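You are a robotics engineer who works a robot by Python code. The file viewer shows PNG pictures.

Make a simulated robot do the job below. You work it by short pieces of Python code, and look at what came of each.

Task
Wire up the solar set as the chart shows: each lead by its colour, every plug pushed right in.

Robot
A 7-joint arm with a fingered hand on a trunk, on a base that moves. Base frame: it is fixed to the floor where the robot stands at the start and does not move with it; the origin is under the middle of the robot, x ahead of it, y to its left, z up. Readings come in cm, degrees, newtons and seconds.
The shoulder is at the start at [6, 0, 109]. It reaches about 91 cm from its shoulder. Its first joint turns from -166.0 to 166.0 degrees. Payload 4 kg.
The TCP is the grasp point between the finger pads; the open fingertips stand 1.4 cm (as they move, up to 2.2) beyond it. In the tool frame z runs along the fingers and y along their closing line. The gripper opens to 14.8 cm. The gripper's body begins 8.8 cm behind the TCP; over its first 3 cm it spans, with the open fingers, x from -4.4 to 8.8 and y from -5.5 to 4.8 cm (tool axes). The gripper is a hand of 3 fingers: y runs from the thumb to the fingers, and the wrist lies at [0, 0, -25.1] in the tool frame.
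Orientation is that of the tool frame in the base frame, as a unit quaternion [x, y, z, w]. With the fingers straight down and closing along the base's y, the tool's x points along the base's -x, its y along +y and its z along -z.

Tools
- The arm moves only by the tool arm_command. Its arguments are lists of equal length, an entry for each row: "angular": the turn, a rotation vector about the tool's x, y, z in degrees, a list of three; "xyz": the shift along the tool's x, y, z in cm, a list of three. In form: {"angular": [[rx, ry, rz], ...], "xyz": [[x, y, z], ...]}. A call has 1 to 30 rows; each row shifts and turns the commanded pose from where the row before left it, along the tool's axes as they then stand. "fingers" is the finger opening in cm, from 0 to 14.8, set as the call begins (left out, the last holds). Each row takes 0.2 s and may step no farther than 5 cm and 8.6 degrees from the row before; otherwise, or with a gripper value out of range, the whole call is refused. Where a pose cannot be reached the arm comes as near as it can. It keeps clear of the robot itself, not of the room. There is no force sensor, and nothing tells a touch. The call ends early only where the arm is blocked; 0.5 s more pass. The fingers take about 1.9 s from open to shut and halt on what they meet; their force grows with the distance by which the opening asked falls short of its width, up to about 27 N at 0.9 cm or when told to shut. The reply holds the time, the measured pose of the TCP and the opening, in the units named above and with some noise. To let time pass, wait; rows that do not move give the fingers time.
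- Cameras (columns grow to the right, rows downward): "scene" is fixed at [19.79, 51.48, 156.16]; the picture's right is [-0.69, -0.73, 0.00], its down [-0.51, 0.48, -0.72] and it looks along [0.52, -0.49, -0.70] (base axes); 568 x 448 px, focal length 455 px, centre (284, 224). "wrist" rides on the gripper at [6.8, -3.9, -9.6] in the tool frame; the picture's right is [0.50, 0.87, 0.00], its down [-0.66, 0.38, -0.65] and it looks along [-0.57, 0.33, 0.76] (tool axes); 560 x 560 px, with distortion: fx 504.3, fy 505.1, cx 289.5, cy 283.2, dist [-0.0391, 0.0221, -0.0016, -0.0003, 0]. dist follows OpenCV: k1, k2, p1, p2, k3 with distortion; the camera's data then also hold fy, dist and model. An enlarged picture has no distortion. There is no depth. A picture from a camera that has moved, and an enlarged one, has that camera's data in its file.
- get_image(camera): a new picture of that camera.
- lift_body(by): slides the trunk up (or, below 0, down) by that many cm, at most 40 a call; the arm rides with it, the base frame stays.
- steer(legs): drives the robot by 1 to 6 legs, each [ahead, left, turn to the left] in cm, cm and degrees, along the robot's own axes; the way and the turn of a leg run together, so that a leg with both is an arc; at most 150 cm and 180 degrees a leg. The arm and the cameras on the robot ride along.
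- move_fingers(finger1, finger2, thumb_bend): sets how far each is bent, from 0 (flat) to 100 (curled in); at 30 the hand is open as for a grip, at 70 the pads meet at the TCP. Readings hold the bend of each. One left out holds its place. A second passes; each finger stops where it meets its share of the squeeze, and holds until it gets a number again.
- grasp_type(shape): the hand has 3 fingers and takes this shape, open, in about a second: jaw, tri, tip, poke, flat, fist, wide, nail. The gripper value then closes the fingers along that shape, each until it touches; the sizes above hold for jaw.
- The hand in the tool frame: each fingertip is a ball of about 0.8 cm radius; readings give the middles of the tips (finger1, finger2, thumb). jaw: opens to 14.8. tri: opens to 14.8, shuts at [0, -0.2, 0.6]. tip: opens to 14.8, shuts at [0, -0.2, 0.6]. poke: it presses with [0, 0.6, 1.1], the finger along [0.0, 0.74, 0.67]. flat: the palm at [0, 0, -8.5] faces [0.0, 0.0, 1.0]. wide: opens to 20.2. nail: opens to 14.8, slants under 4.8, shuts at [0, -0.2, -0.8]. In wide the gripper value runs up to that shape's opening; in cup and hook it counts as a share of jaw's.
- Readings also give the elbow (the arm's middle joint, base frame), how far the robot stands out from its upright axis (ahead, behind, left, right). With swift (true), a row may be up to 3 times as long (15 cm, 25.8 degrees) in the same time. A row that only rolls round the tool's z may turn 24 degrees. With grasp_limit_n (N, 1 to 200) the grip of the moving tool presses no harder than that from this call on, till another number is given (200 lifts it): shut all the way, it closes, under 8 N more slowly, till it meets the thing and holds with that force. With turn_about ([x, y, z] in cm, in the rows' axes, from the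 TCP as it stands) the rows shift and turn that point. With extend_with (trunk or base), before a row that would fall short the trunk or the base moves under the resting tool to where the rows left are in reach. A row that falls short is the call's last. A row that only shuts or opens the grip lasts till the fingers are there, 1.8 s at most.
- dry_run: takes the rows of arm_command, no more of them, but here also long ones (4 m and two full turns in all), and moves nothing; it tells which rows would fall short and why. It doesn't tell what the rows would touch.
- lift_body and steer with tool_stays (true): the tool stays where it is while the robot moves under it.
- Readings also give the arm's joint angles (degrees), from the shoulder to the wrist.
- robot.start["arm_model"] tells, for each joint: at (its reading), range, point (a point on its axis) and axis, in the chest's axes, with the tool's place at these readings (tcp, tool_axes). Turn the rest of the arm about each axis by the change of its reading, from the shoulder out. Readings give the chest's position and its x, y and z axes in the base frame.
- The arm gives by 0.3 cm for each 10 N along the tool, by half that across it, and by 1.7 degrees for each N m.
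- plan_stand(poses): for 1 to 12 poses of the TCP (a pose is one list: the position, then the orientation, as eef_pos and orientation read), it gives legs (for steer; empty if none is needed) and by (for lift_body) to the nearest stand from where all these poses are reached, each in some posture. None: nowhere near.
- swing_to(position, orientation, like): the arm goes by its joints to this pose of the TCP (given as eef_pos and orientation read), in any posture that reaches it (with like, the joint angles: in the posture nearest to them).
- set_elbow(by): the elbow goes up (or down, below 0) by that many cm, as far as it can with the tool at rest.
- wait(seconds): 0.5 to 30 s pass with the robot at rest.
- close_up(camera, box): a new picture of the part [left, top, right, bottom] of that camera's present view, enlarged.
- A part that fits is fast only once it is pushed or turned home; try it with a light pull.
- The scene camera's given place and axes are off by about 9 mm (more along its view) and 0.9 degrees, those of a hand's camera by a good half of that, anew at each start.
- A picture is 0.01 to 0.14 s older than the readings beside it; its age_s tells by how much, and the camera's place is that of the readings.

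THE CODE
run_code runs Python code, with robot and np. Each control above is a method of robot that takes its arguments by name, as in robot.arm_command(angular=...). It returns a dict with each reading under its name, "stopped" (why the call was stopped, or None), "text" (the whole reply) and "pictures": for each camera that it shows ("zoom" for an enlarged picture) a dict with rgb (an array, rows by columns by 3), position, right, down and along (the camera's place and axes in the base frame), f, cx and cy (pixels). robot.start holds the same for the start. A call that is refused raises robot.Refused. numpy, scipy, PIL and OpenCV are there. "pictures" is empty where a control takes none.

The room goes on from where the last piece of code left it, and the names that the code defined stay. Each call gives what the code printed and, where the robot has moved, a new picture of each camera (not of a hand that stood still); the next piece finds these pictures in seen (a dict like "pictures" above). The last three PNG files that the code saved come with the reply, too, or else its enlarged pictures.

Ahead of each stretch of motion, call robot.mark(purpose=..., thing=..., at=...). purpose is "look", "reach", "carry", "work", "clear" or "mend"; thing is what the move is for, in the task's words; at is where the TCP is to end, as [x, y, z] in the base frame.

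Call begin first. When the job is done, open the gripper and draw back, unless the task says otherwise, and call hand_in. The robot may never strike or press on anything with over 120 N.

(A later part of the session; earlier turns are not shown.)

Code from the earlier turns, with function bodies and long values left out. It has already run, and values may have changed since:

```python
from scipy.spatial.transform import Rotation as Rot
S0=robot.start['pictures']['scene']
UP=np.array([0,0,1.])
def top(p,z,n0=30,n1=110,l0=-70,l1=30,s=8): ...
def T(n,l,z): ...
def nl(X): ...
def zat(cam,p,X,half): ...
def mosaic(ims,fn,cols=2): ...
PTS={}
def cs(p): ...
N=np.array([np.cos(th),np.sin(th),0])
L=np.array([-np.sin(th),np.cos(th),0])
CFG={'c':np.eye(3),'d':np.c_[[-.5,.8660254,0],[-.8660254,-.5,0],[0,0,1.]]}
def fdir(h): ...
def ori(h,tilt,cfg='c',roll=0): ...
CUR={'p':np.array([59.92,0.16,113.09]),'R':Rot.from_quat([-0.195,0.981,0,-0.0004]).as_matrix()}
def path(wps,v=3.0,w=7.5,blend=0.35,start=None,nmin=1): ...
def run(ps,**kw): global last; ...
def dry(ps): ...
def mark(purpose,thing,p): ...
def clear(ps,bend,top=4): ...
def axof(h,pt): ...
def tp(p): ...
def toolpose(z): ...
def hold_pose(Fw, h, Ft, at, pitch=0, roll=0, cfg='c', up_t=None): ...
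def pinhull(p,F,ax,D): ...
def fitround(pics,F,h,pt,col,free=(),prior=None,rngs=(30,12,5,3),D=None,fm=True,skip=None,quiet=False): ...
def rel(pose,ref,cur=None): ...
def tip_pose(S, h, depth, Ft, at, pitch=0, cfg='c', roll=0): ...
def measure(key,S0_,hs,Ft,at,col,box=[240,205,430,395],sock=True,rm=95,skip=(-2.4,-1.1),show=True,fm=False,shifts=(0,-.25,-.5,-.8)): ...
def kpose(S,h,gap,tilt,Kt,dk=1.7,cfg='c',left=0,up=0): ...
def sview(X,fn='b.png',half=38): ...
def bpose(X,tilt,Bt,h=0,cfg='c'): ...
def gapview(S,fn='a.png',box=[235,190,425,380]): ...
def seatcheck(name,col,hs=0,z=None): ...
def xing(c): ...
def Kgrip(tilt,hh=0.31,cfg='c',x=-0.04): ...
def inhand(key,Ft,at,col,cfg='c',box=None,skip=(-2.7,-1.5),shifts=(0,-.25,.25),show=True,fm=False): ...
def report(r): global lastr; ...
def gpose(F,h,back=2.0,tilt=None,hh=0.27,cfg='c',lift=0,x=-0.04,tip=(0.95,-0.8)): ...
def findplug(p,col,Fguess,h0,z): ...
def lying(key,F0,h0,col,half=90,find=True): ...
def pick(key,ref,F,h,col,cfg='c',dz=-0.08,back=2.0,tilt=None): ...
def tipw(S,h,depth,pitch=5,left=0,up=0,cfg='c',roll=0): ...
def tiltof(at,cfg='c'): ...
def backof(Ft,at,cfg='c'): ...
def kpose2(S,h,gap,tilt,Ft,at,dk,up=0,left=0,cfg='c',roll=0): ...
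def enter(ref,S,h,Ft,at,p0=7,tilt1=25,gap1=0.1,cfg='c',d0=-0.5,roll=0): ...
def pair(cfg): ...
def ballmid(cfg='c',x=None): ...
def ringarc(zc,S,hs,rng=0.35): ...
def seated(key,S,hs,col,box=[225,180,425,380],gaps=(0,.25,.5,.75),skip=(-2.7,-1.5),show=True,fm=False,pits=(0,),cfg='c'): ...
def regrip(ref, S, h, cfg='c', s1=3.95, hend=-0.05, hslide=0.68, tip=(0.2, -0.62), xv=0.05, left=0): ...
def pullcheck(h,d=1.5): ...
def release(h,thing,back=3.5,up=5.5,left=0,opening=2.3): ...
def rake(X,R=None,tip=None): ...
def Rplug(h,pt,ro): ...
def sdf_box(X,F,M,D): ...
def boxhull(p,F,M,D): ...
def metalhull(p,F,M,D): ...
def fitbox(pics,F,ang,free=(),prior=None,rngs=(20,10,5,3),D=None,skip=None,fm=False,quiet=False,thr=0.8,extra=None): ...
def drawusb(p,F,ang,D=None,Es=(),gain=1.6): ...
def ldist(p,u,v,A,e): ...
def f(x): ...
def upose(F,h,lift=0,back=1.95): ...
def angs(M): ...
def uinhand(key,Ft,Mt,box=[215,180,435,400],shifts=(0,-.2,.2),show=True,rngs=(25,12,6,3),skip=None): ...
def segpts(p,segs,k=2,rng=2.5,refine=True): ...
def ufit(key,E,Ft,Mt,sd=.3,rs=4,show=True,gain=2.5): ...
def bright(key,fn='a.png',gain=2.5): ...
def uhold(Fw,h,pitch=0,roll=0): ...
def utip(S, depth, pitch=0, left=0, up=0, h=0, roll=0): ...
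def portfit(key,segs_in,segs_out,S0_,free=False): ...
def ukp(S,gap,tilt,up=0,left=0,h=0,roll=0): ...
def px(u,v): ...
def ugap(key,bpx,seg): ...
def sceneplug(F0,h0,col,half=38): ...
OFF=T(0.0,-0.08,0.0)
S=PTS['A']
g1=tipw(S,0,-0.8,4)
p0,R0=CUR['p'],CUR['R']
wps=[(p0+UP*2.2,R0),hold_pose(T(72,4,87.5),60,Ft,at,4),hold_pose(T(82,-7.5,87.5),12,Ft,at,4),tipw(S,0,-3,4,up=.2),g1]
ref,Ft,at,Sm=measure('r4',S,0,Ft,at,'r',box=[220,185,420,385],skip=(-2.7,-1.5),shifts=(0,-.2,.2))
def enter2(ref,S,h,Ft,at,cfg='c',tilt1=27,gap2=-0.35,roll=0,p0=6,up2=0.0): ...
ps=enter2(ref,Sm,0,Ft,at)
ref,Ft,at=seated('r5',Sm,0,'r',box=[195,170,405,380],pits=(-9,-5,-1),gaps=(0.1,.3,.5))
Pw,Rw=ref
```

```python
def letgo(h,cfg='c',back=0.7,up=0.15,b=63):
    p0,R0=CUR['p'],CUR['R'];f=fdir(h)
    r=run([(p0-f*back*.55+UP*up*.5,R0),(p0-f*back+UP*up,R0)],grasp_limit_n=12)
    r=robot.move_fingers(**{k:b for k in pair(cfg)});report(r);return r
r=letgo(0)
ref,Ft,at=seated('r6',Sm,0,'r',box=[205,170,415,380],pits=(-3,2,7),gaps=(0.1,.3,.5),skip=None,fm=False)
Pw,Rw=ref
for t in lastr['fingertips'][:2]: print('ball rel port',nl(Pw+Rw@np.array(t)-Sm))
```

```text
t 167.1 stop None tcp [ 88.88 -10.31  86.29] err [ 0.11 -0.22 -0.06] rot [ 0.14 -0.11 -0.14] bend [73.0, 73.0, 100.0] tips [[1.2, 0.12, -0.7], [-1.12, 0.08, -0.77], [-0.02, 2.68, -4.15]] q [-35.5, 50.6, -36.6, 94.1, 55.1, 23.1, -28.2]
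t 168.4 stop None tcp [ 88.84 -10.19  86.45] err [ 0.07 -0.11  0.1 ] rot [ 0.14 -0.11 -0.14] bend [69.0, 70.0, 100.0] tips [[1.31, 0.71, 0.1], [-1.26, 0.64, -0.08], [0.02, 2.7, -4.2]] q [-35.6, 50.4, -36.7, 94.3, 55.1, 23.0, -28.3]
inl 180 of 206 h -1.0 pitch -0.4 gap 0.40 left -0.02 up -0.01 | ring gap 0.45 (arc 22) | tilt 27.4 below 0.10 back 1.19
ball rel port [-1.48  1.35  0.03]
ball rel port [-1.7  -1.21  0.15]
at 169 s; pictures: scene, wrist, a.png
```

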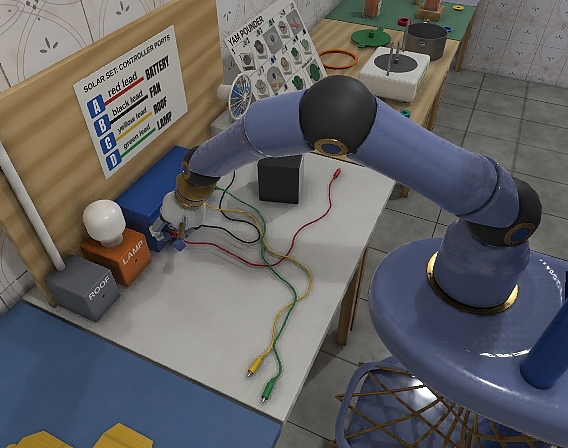

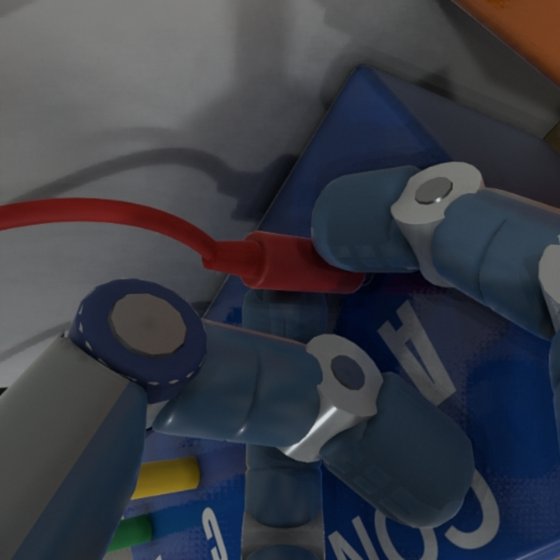

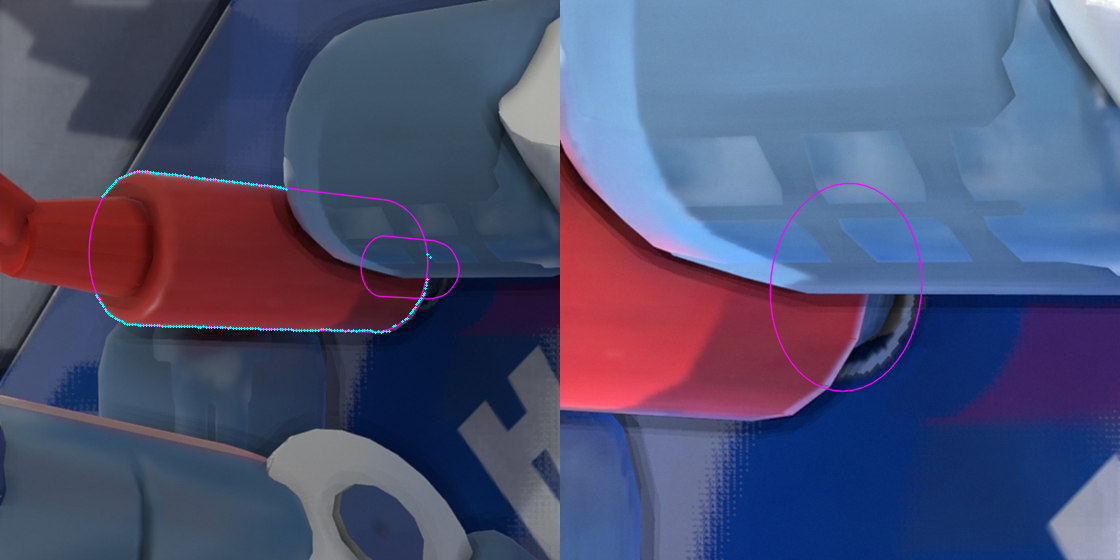

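```python
KS=np.array([0.0,0.65,0.2])
def tosleeve(ref,F,h,cfg='c',droop=4,tilt=25,still=3,roll=0):
    Pw,Rw=ref;f=fdir(h);Rs=ori(h,tilt,cfg,roll);Fp=F-UP*0.7*np.radians(droop);gs=(Fp-axof(h,droop)*3.4-Rs@(CFG[cfg]@KS),Rs)
    Rm=Rot.from_matrix(Rw)*Rot.from_rotvec(Rot.from_matrix(Rw.T@Rs).as_rotvec()*.5);d=gs[0]-Pw;dh=d-UP*d[2]
    wps=[ref]*still+[(Pw+dh*.25,Rw),(Pw+dh*.62+UP*d[2]*.3,Rm.as_matrix()),(Pw+dh*.92+UP*d[2]*.8,Rs),gs]
    print('sleeve pose',nl(gs[0]),'from',nl(Pw));return [rel(w,ref) for w in wps]
F=ref[0]+ref[1]@Ft
ps=tosleeve(ref,F,0);mark('reach','red lead, sleeve of the left plug',ps[-1][0]);r=run(ps)
ref,Ft,at=seated('r7',Sm,0,'r',box=[250,185,450,385],pits=(2,6),gaps=(0.3,.5),skip=None,fm=False)
print('sleeve in tool',Ft-at*3.4)
```

```text
sleeve pose [ 86.37 -10.21  86.33] from [ 88.64 -10.13  86.51]
t 170.4 stop None tcp [ 86.67 -10.29  86.19] err [ 0.17 -0.12  0.02] rot [ 0.21 -0.07 -0.34] bend [63.0, 63.0, 100.0] tips [[1.79, 1.01, 0.61], [-1.76, 1.09, 0.61], [0.01, 2.84, -3.8]] q [-35.3, 48.0, -35.3, 98.2, 54.5, 22.8, -30.8]
inl 271 of 282 h 0.0 pitch 5.4 gap 0.30 left -0.00 up -0.14 | ring gap 0.45 (arc 40) | tilt 19.8 below -0.27 back 2.87
sleeve in tool [0.05 0.64 0.17]
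at 170 s; pictures: scene, wrist, a.png
```

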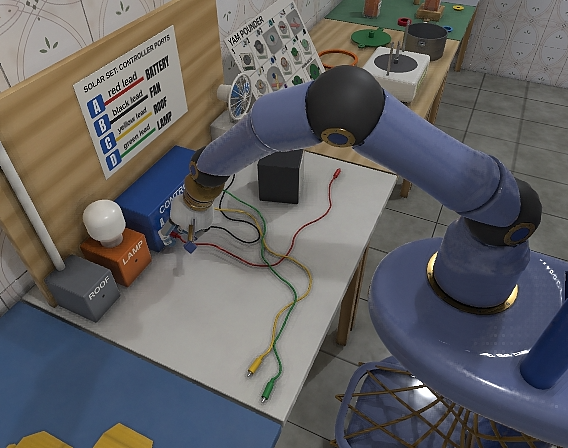

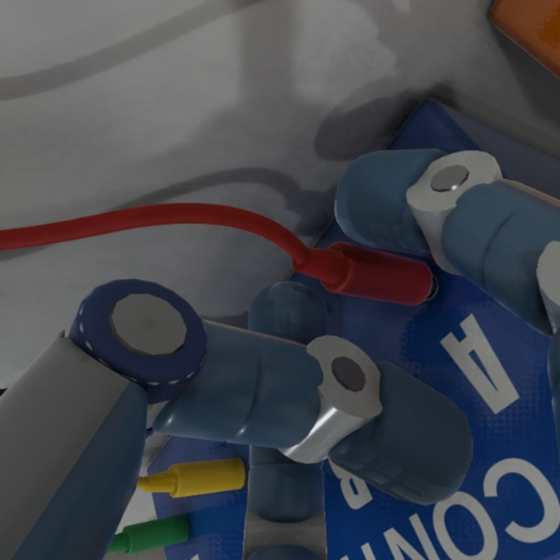

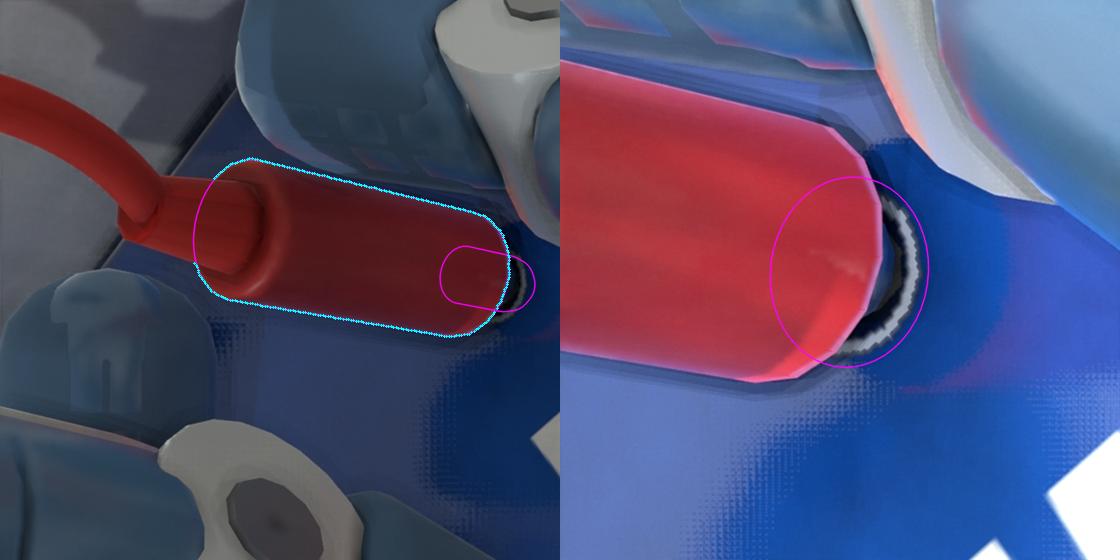

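```python
def pushhome(h,thing,cfg='c',d=2.25,up=0.32,left=0.0):
    r=robot.move_fingers(**pair(cfg));report(r)
    p0,R0=CUR['p'],CUR['R'];f=fdir(h);lf=np.cross(UP,f);mark('work',thing,p0+f*d+UP*up)
    return run([(p0+f*d*k+UP*up*u+lf*left*u,R0) for k,u in((.1,.65),(.3,1),(.5,1),(.7,1),(.87,1),(1,1))])
r=pushhome(0,'red lead, left plug home in port A')
z=gapview(Sm);Pw,Rw=toolpose(z)
for t in lastr['fingertips'][:2]: print('ball rel port',nl(Pw+Rw@np.array(t)-Sm))
z=sview(Sm-N*2,half=25)
```

```text
t 171.7 stop None tcp [ 86.68 -10.27  86.13] err [ 0.19 -0.11 -0.04] rot [ 0.24 -0.08 -0.5 ] bend [70.0, 70.0, 100.0] tips [[0.83, 0.35, 0.26], [-0.86, 0.41, 0.13], [-0.01, 2.85, -3.82]] q [-35.5, 48.0, -35.4, 98.0, 54.4, 22.9, -30.6]
t 173.4 stop None tcp [ 88.22 -10.21  86.34] err [-0.53 -0.05 -0.15] rot [ 0.39  0.22 -0.14] bend [73.0, 73.0, 100.0] tips [[0.92, -0.4, -0.14], [-0.85, -0.38, -0.13], [-0.08, 2.66, -4.19]] q [-34.9, 50.4, -36.7, 93.2, 52.8, 26.3, -28.0]
ball rel port [-3.07  1.07 -0.22]
ball rel port [-3.05 -0.7  -0.23]
at 173 s; pictures: scene, wrist, a.png, b.png
```

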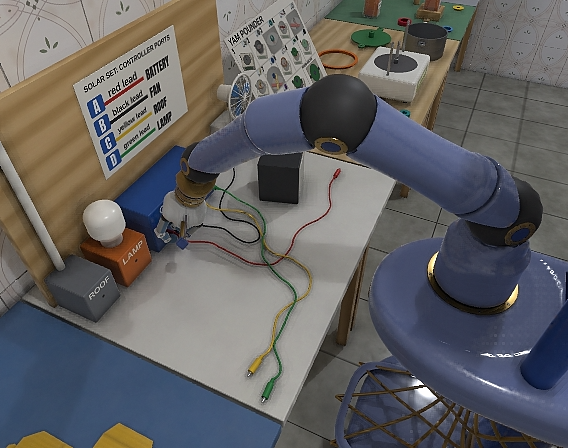

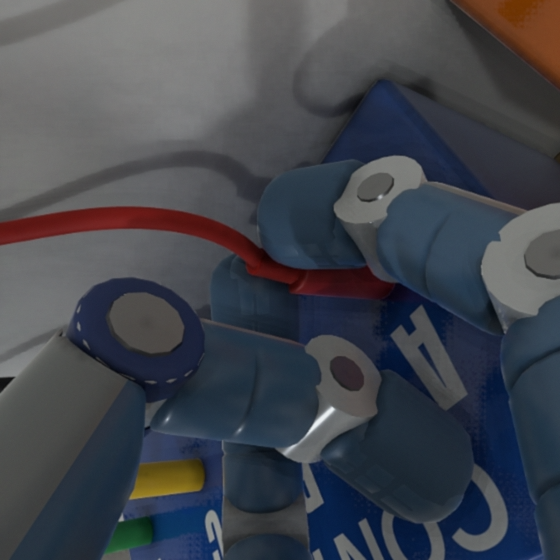

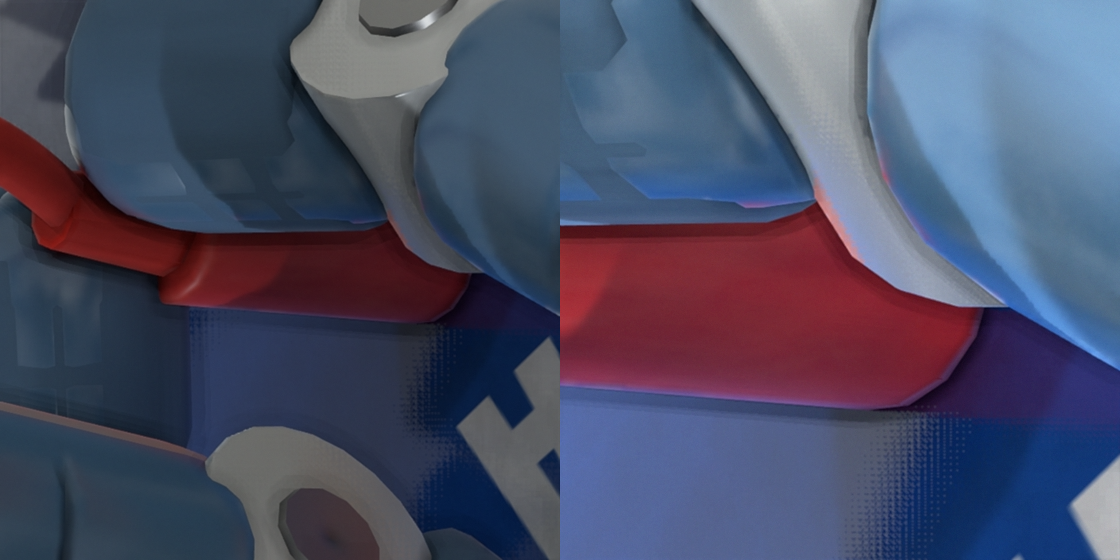

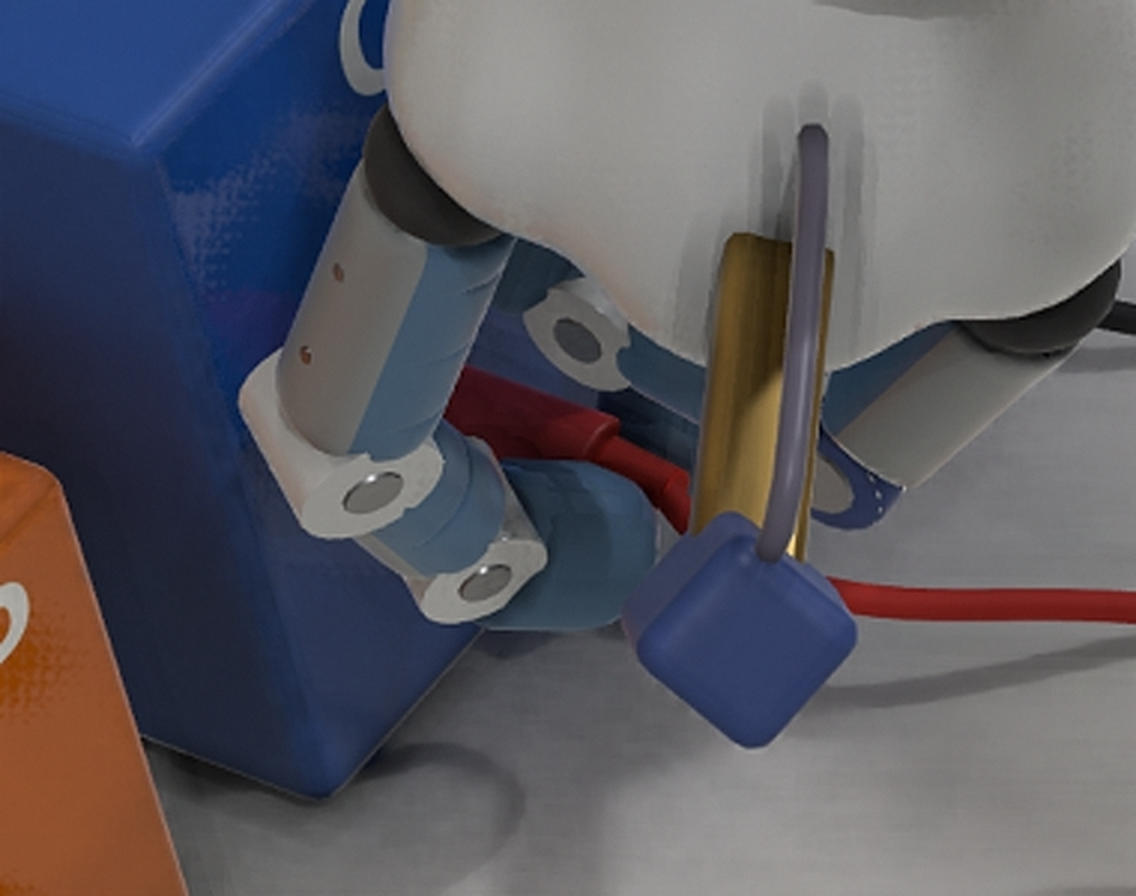

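```python
mark('work','red lead, light pull on the left plug',CUR['p']-N*1.95)
r=pullcheck(0,1.95)
z=gapview(Sm,box=[255,190,455,390]);Pw,Rw=toolpose(z)
for t in lastr['fingertips'][:2]: print('ball rel port',nl(Pw+Rw@np.array(t)-Sm))
Fy,hy,im=sceneplug(T(58.8,9.8,82.68),88,'y');Fg,hg,im2=sceneplug(T(54.6,12.6,82.68),90,'g');mosaic([im,im2],'b.png',2)
top(cs(robot.get_image(camera='scene')['pictures']['scene']),82.4).save('c.png')
```

```text
t 174.6 stop None tcp [ 86.93 -10.3   86.36] err [ 0.13 -0.14 -0.13] rot [ 0.44 -0.05 -0.2 ] bend [70.0, 70.0, 100.0] tips [[1.01, 0.53, 0.16], [-0.86, 0.63, 0.18], [0.03, 2.73, -4.12]] q [-35.3, 48.0, -35.4, 97.4, 53.4, 23.3, -29.7]
ball rel port [-3.3   0.96 -0.19]
ball rel port [-3.21 -0.91 -0.17]
F [58.85  9.83 82.68] h,pitch [84.9   1.09] {} n [116] med 0.62 sd [0.01 0.01 0.01 0.28 0.19]
F [54.49 12.97 82.68] h,pitch [93.5   1.02] {} n [102] med 0.7 sd [0.01 0.01 0.01 0.44 0.15]
at 175 s; pictures: scene, wrist, a.png, b.png, c.png
```

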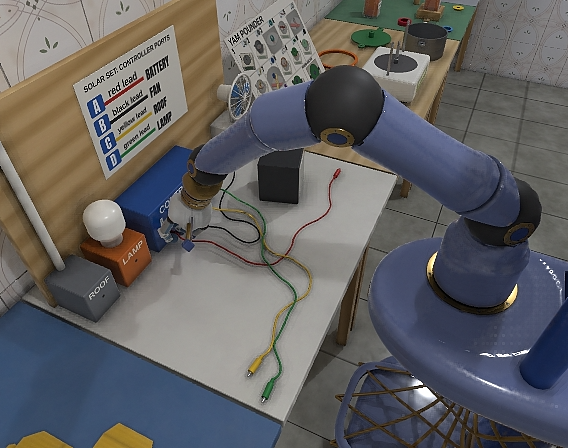

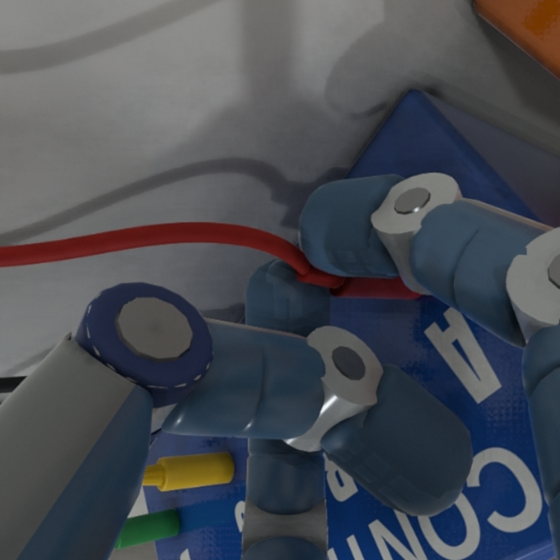

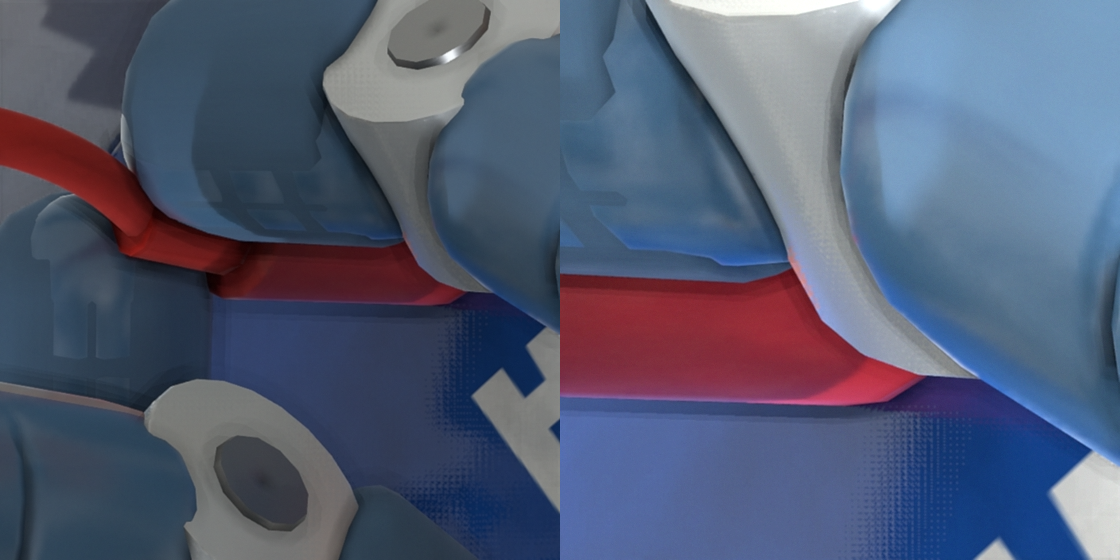

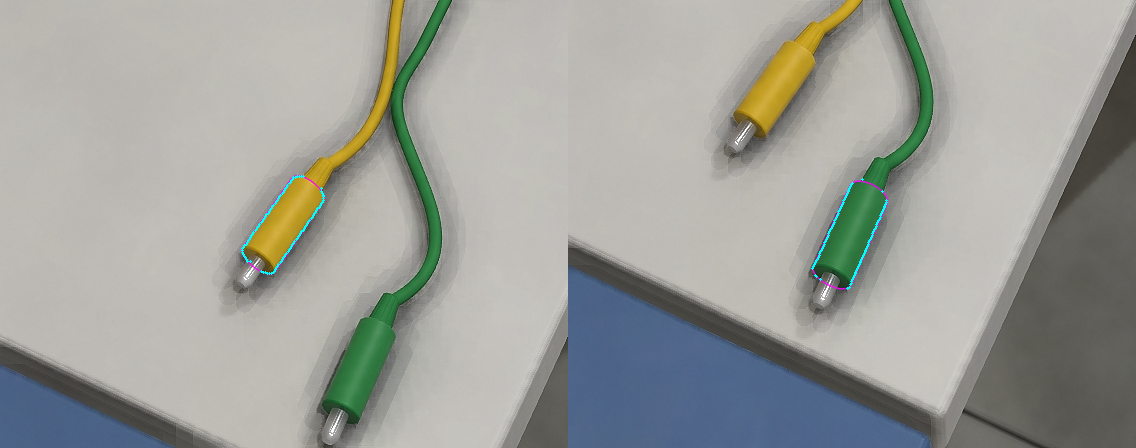

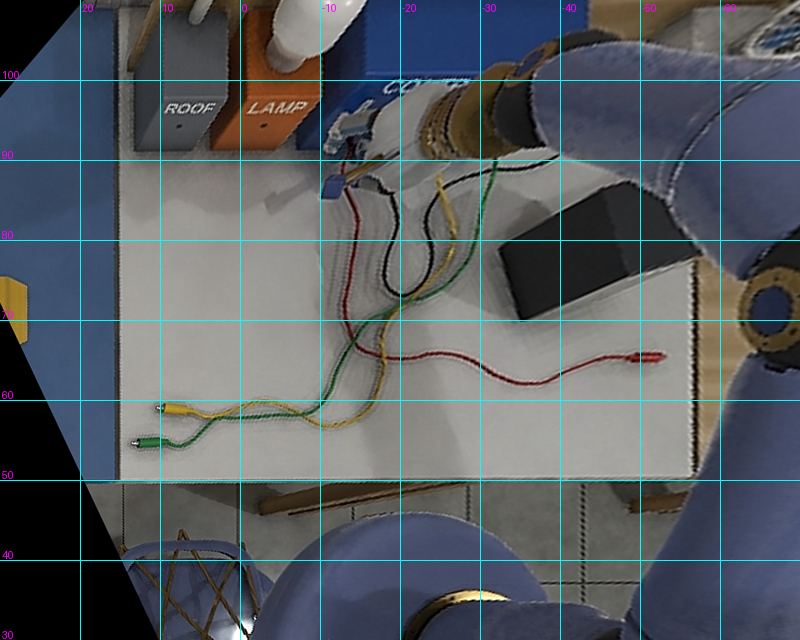

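```python
ims=[zat('scene',cs(S0),T(n,l,82.4),38) for n,l in((58,1),(58,-9),(69,-17),(72,-23))]
mosaic(ims,'a.png',2)
```

```text
at 175 s; pictures: a.png
```

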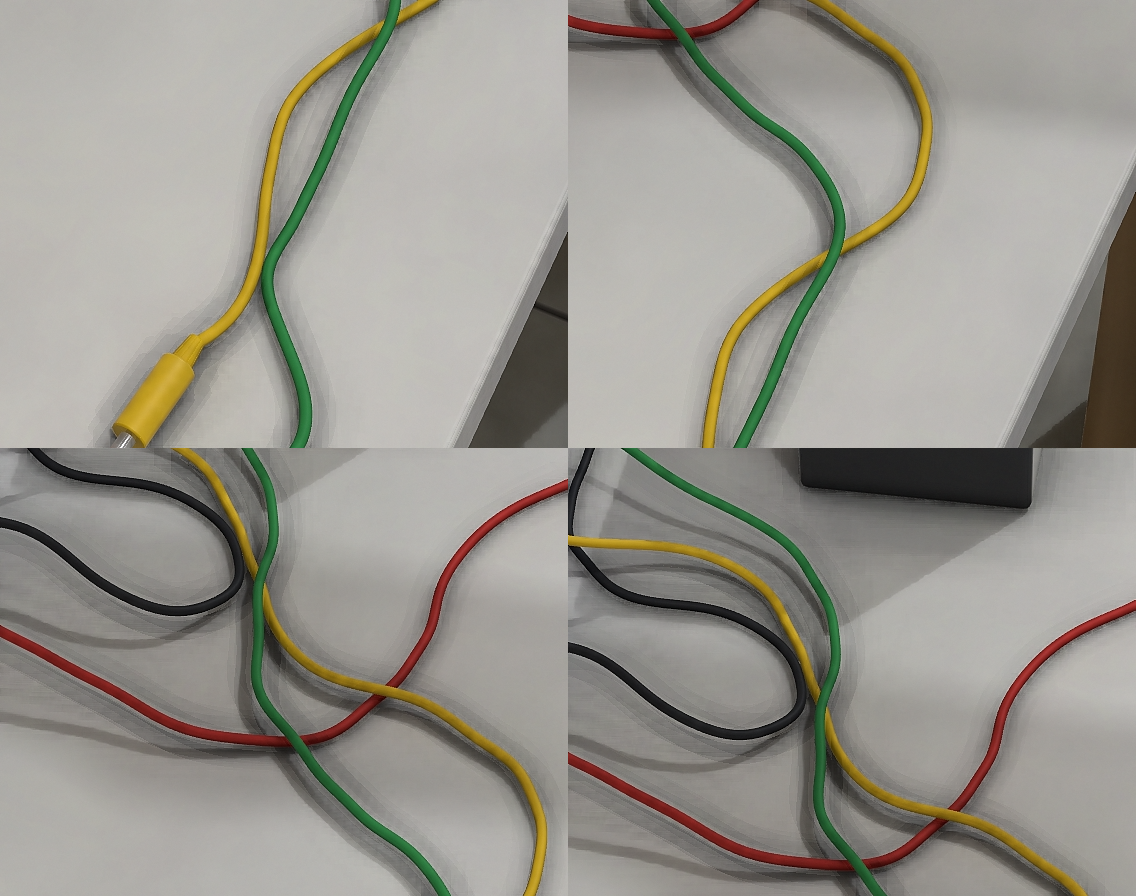

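```python
p0,R0=CUR['p'],CUR['R'];TILT=21
hov=gpose(Fg-OFF,hg,lift=3.4)
pe=p0-N*3+UP*5.0+L*1.5
ps2=path([(T(68,1,91),ori(55,22)),(hov[0]+UP*1.5,hov[1]),hov],v=3.8,w=8,start=(pe,R0))
clear(ps2,['n','n','n'])
r=release(0,'red lead, left plug',back=3,up=5.0,left=1.5)
mark('reach','green lead, free plug',gpose(Fg,hg)[0])
dry(ps2+[gpose(Fg-OFF,hg)])
r=run(ps2)
r=robot.move_fingers(thumb_bend=100);report(r)
ref,F,h=lying('g1',Fg,hg,'g')
mosaic([seatcheck('A','r'),seatcheck('C','y'),seatcheck('D','g')],'b.png',3)
```

```text
[('table', (2.2, 'th')), ('ctrl', (5.63, 'f2')), ('lamp', (6.44, 'f1')), ('bulb', (6.92, 'f1'))]
t 176.1 stop None tcp [83.84 -8.75 91.4 ] err [ 0.04 -0.08 -0.09] rot [ 0.52 -0.13 -0.28] bend [69.0, 69.0, 57.0] tips [[1.76, 1.0, -0.76], [-1.66, 1.01, -0.84], [-0.09, -2.09, -0.79]] q [-44.7, 41.2, -43.4, 103.4, 50.1, 26.6, -25.3]
16 rows every row is in reach
fingertips at the last pose, as now bent (base frame): [[45.4, 29.3, 82.9], [48.5, 30.7, 82.9], [48.2, 27.5, 81.9]]
t 179.5 stop None tcp [54.65 10.37 85.14] err [ 0.04 -0.08 -0.12] rot [ 0.06 -0.39  0.13] bend [69.0, 69.0, 57.0] tips [[1.76, 1.0, -0.76], [-1.66, 1.01, -0.84], [-0.09, -2.09, -0.79]] q [-31.4, 27.5, 6.4, 130.5, 56.1, 17.1, -108.9]
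t 180.8 stop None tcp [54.67 10.35 85.16] err [ 0.07 -0.1  -0.1 ] rot [ 0.08 -0.25  0.04] bend [69.0, 69.0, 93.0] tips [[1.76, 1.0, -0.76], [-1.66, 1.01, -0.84], [0.0, 0.81, -2.3]] q [-31.4, 27.5, 6.4, 130.5, 56.1, 17.2, -108.9]
F [54.65 13.13 82.64] h,pitch [94.7   2.05] {} n [267] med 0.22 sd [0.   0.   0.   0.11 0.17]
A gap 0.06 pitch -2.9
C gap 0.01 pitch 4.6
D gap 0.03 pitch 0.2
at 181 s; pictures: scene, wrist, a.png, b.png
```

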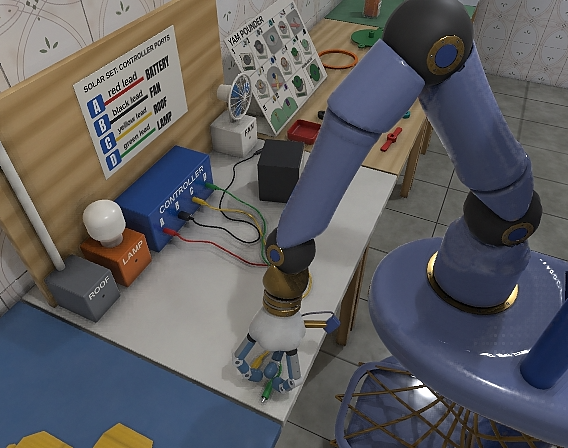

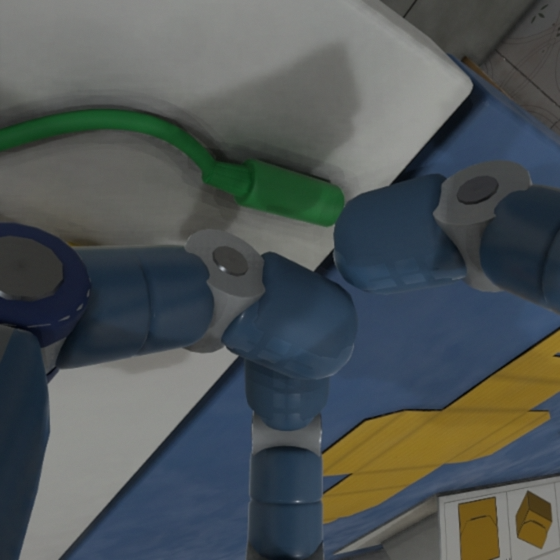

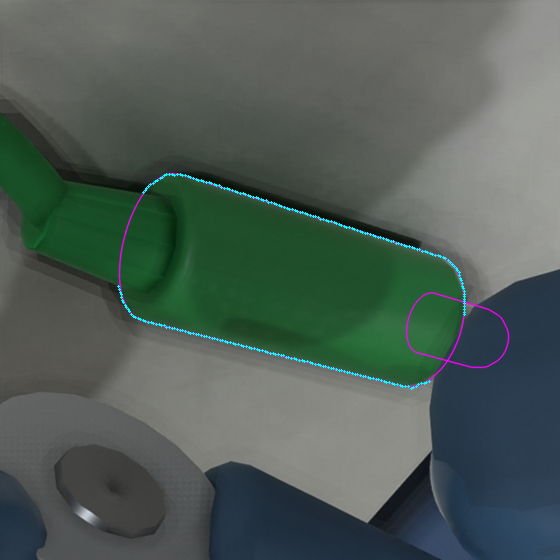

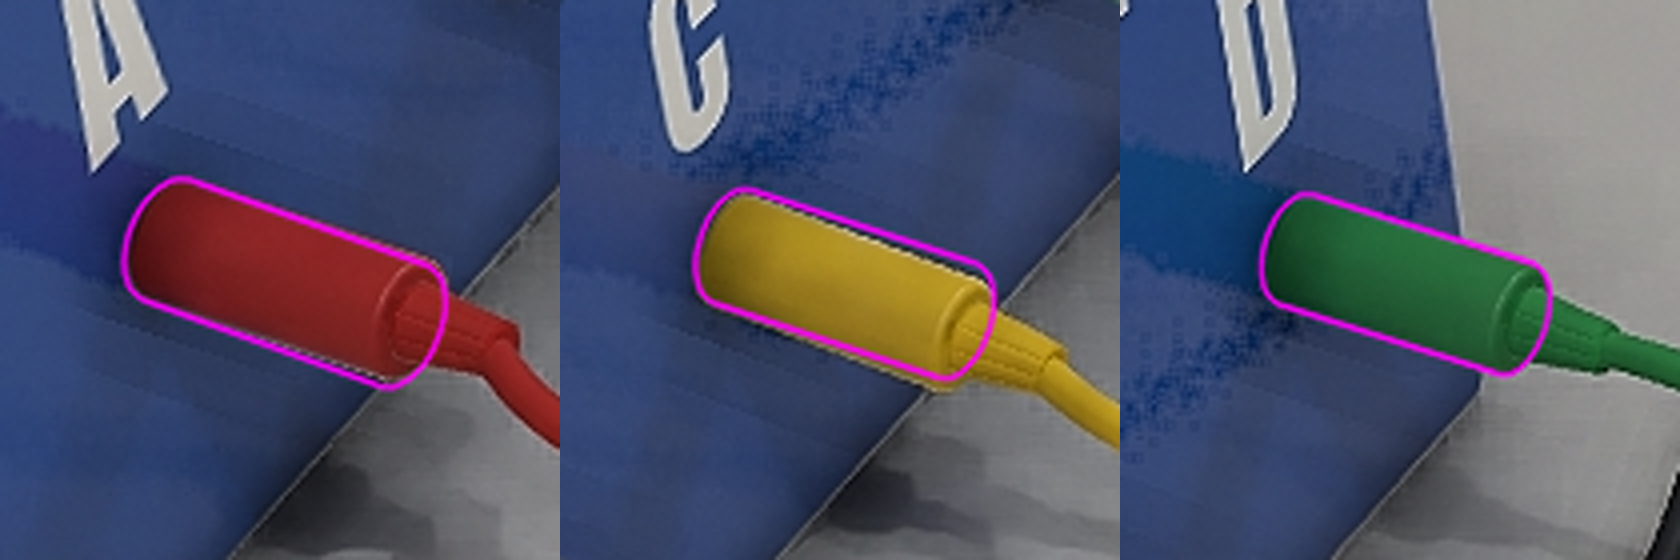

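```python
def pick2(key,ref,F,h,col,cfg='c',tilt=None,back=2.0,dz=-.04,**kw):
    g=gpose(F+UP*dz,h,cfg=cfg,tilt=tilt,back=back);Ft=g[1].T@(F-g[0]);at=g[1].T@fdir(h)
    r=run(path([rel(gpose(F,h,lift=1.3,cfg=cfg,tilt=tilt,back=back),ref),rel(g,ref)],v=0.9,w=4),grasp_limit_n=12)
    assert r['bend'][2 if cfg=='c' else 0]>=97
    r=robot.move_fingers(**pair(cfg));report(r)
    ref,Ft,at=inhand(key,Ft-at*.1,at,col,cfg=cfg,**kw);return ref,Ft,at
def firm(key,Ft,at,col,cfg='c',up=.38,**kw):
    p0,R0=CUR['p'],CUR['R'];B0=ballmid(cfg)
    r=run([(p0+UP*up*.55,R0),(p0+UP*up,R0)],grasp_limit_n=30)
    r=robot.move_fingers(**pair(cfg));report(r)
    return inhand(key,Ft+ballmid(cfg)-B0,at,col,cfg=cfg,**kw)
def belowof(Ft,at,cfg='c'): b=CFG[cfg].T@at;d=CFG[cfg].T@(Ft-ballmid(cfg));return d[2]*b[1]-d[1]*b[2]
ref,Ft,at=pick2('g2',ref,F,h,'g')
if belowof(Ft,at)<0.45: ref,Ft,at=firm('g3',Ft,at,'g',box=[215,185,425,395])
```

```text
t 182.5 stop None tcp [54.73 10.23 81.71] err [ 0.06 -0.1  -0.15] rot [-0.11 -0.16 -0.2 ] bend [70.0, 69.0, 100.0] tips [[1.59, 0.96, -0.81], [-1.66, 1.01, -0.84], [-0.03, 2.7, -4.2]] q [-26.0, 34.1, 11.8, 129.5, 63.0, 12.5, -119.2]
t 183.8 stop None tcp [54.71 10.16 81.88] err [ 0.04 -0.16  0.02] rot [ 0.02 -0.05 -0.3 ] bend [71.0, 74.0, 100.0] tips [[1.4, 0.95, -0.8], [-1.11, 0.5, -1.21], [0.04, 2.67, -4.35]] q [-26.1, 33.9, 11.6, 129.5, 62.9, 12.7, -119.0]
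inliers 121 of 134 F [54.75 12.88 82.67] h 85.4 pitch 0.3 in hand [-0.24  2.59  0.2 ] [-0.16  0.92  0.35] tilt 20.7 below 0.47 back 2.20
at 184 s; pictures: scene, wrist, a.png
```

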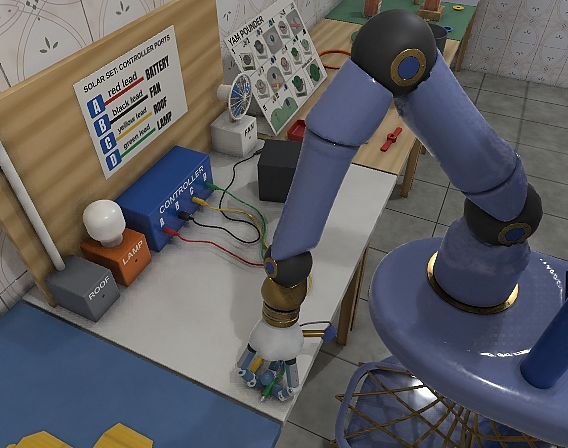

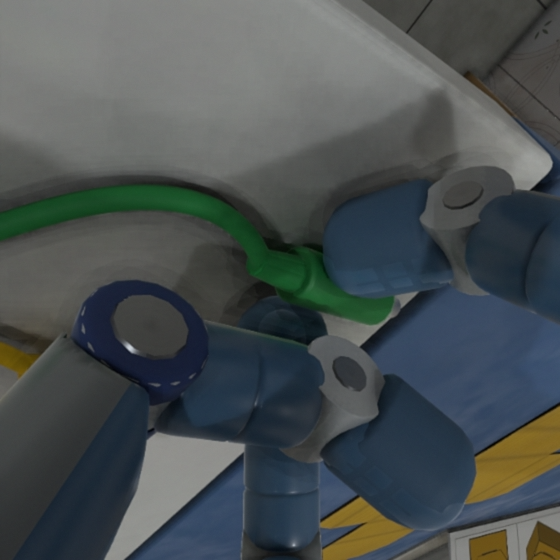

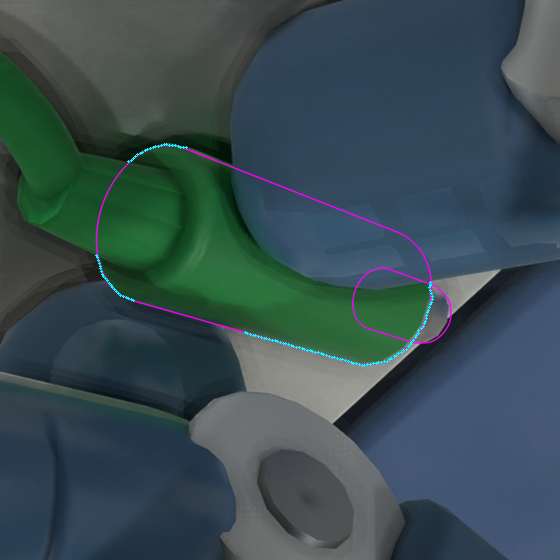

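```python
p0,R0=CUR['p'],CUR['R']
r=run([(p0+UP*.2,R0),(p0+UP*.4,R0)],grasp_limit_n=30)
r=robot.move_fingers(finger1=68,finger2=68);report(r)
ref,Ft,at=inhand('g3',Ft+np.array([0,-.1,.3]),at,'g',box=[225,185,435,395])
```

```text
t 184.5 stop None tcp [54.72 10.14 82.19] err [ 0.05 -0.19 -0.07] rot [ 0.12 -0.17 -0.32] bend [71.0, 74.0, 100.0] tips [[1.46, 0.69, -0.71], [-1.17, 0.64, -1.3], [-0.01, 2.82, -4.13]] q [-26.9, 33.2, 10.8, 129.6, 62.1, 13.4, -117.8]
t 185.8 stop None tcp [54.53  9.86 82.93] err [-0.15 -0.47  0.67] rot [ 0.26  0.03 -0.29] bend [69.0, 70.0, 100.0] tips [[1.21, 0.69, 0.15], [-1.0, 0.63, 0.06], [-0.01, 2.82, -4.13]] q [-27.4, 32.1, 9.8, 129.9, 61.2, 14.5, -116.9]
inliers 36 of 45 F [54.94 13.04 82.82] h 82.8 pitch 1.7 in hand [-0.54  2.64  1.14] [-0.2   0.92  0.32] tilt 19.4 below 0.31 back 2.30
at 186 s; pictures: scene, wrist, a.png
```

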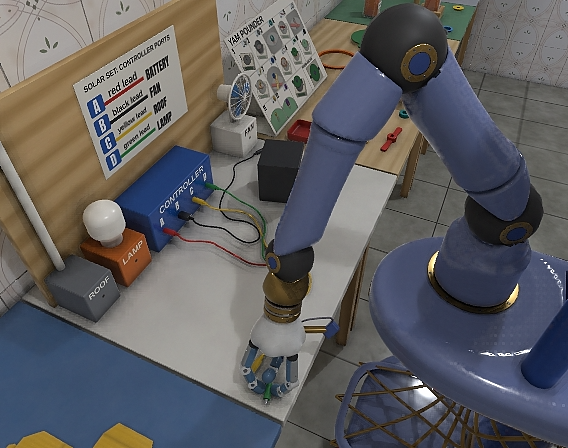

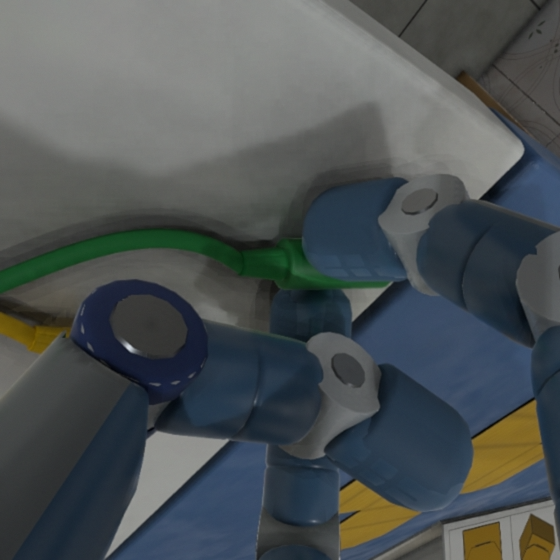

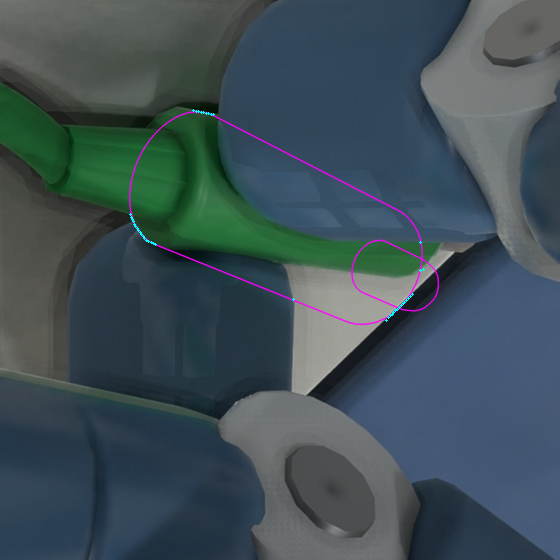

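```python
at0=np.array([0,np.cos(np.radians(21)),np.sin(np.radians(21))]);Ft0=ballmid()+at0*2.15+np.array([0,-.36,.93])*.25
ref,Ft,at=inhand('g3',Ft0,at0,'g',box=[225,185,435,395])
Pw,Rw=ref
for t in lastr['fingertips'][:2]: print('ball',nl(Pw+Rw@np.array(t)))
z=sview(F,half=25)
```

```text
inliers 103 of 112 F [54.55 13.08 82.76] h 103.3 pitch 1.9 in hand [-0.17  2.62  0.94] [0.15 0.93 0.33] tilt 19.4 below 0.14 back 2.06
ball [53.35 10.89 82.81]
ball [55.56 10.98 82.86]
at 186 s; pictures: a.png, b.png
```

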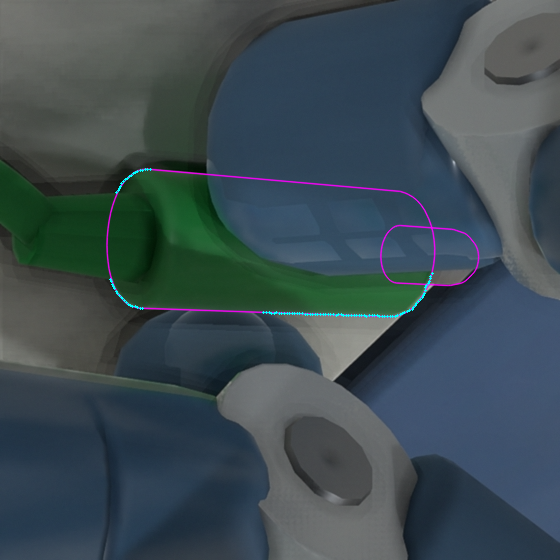

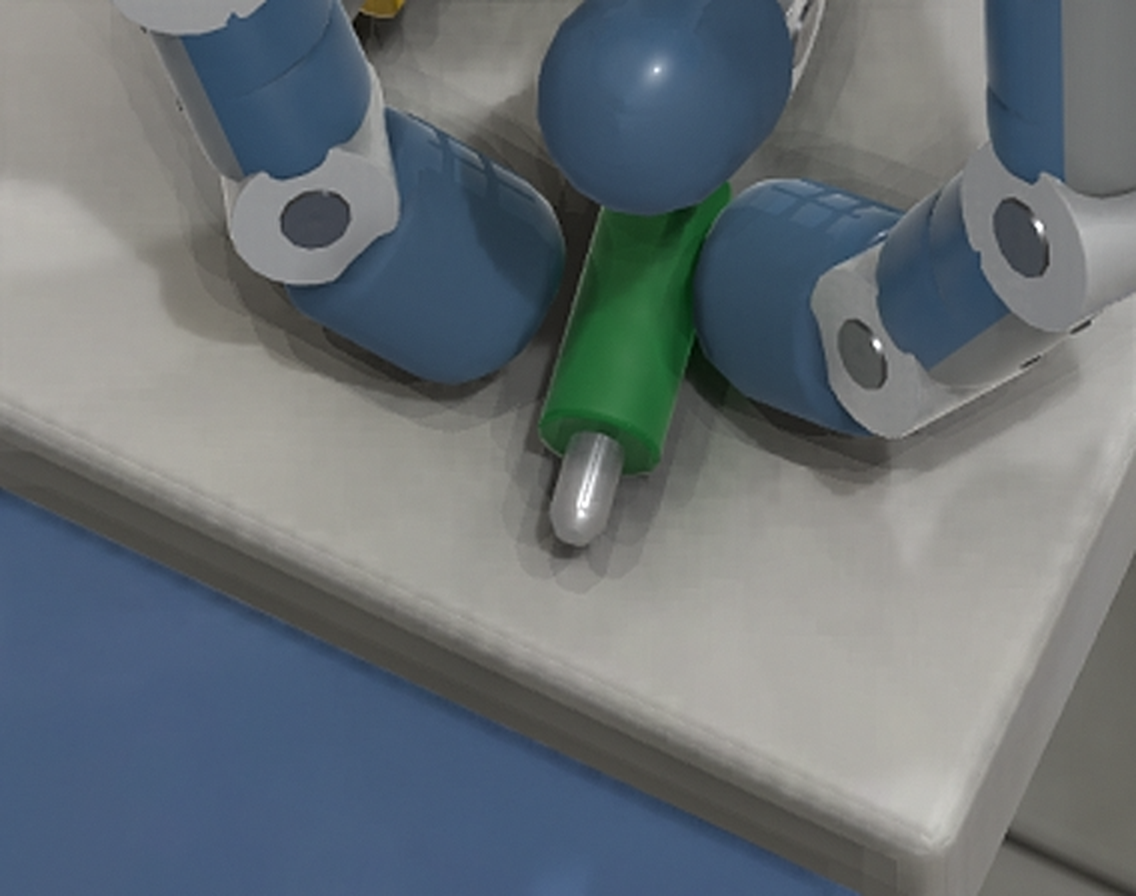

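```python
p0,R0=CUR['p'],CUR['R']
r=run([(p0+UP*.4-L*.15,R0),(p0+UP*.78-L*.3,R0)],grasp_limit_n=30)
r=robot.move_fingers(finger1=100,finger2=100);report(r)
def regu(cfg='c',back=2.05,below=.15,tilt=19):
    t=np.radians(tilt);a=CFG[cfg]@np.array([0,np.cos(t),np.sin(t)]);return ballmid(cfg)+a*back+CFG[cfg]@np.array([0,-np.sin(t),np.cos(t)])*below,a
ref,Ft,at=inhand('g4',*regu(),'g',box=[215,180,435,400])
```

```text
t 187.2 stop None tcp [54.56  9.8  83.19] err [-0.11 -0.22  0.15] rot [ 0.13 -0.06 -0.3 ] bend [66.0, 71.0, 100.0] tips [[1.66, 0.57, 0.41], [-1.33, 0.04, -0.12], [0.09, 2.81, -3.79]] q [-27.8, 31.3, 9.3, 130.2, 60.5, 14.9, -116.1]
t 188.3 stop None tcp [54.7   9.95 83.1 ] err [ 0.03 -0.07  0.06] rot [ 0.12 -0.17 -0.32] bend [72.0, 73.0, 100.0] tips [[0.67, 0.5, -0.21], [-1.05, -0.54, -0.29], [-0.01, 2.8, -3.88]] q [-27.7, 31.5, 9.4, 130.2, 60.7, 14.7, -116.3]
inliers 76 of 84 F [55.96 12.31 82.55] h 66.2 pitch 1.5 in hand [-1.48  1.97  1.19] [-0.47  0.83  0.29] tilt 19.0 below 0.63 back 2.68
at 188 s; pictures: scene, wrist, a.png
```

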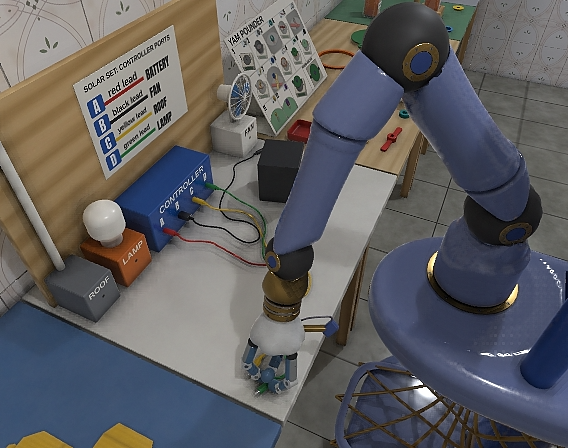

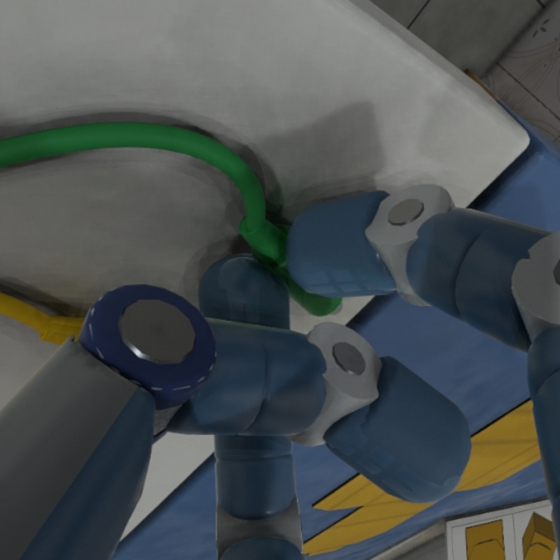

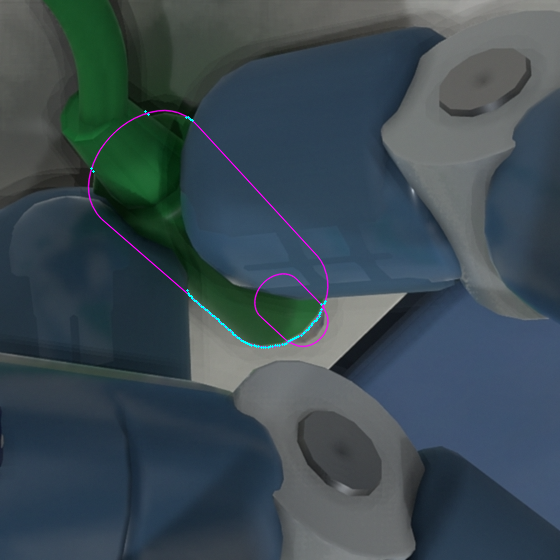

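```python
z=sview(T(56,10,82.7),half=30)
Pw,Rw=ref
for t in lastr['fingertips'][:2]: print('ball',nl(Pw+Rw@np.array(t)))
```

```text
ball [53.96 10.29 83.35]
ball [55.75  9.42 83.05]
at 188 s; pictures: b.png
```

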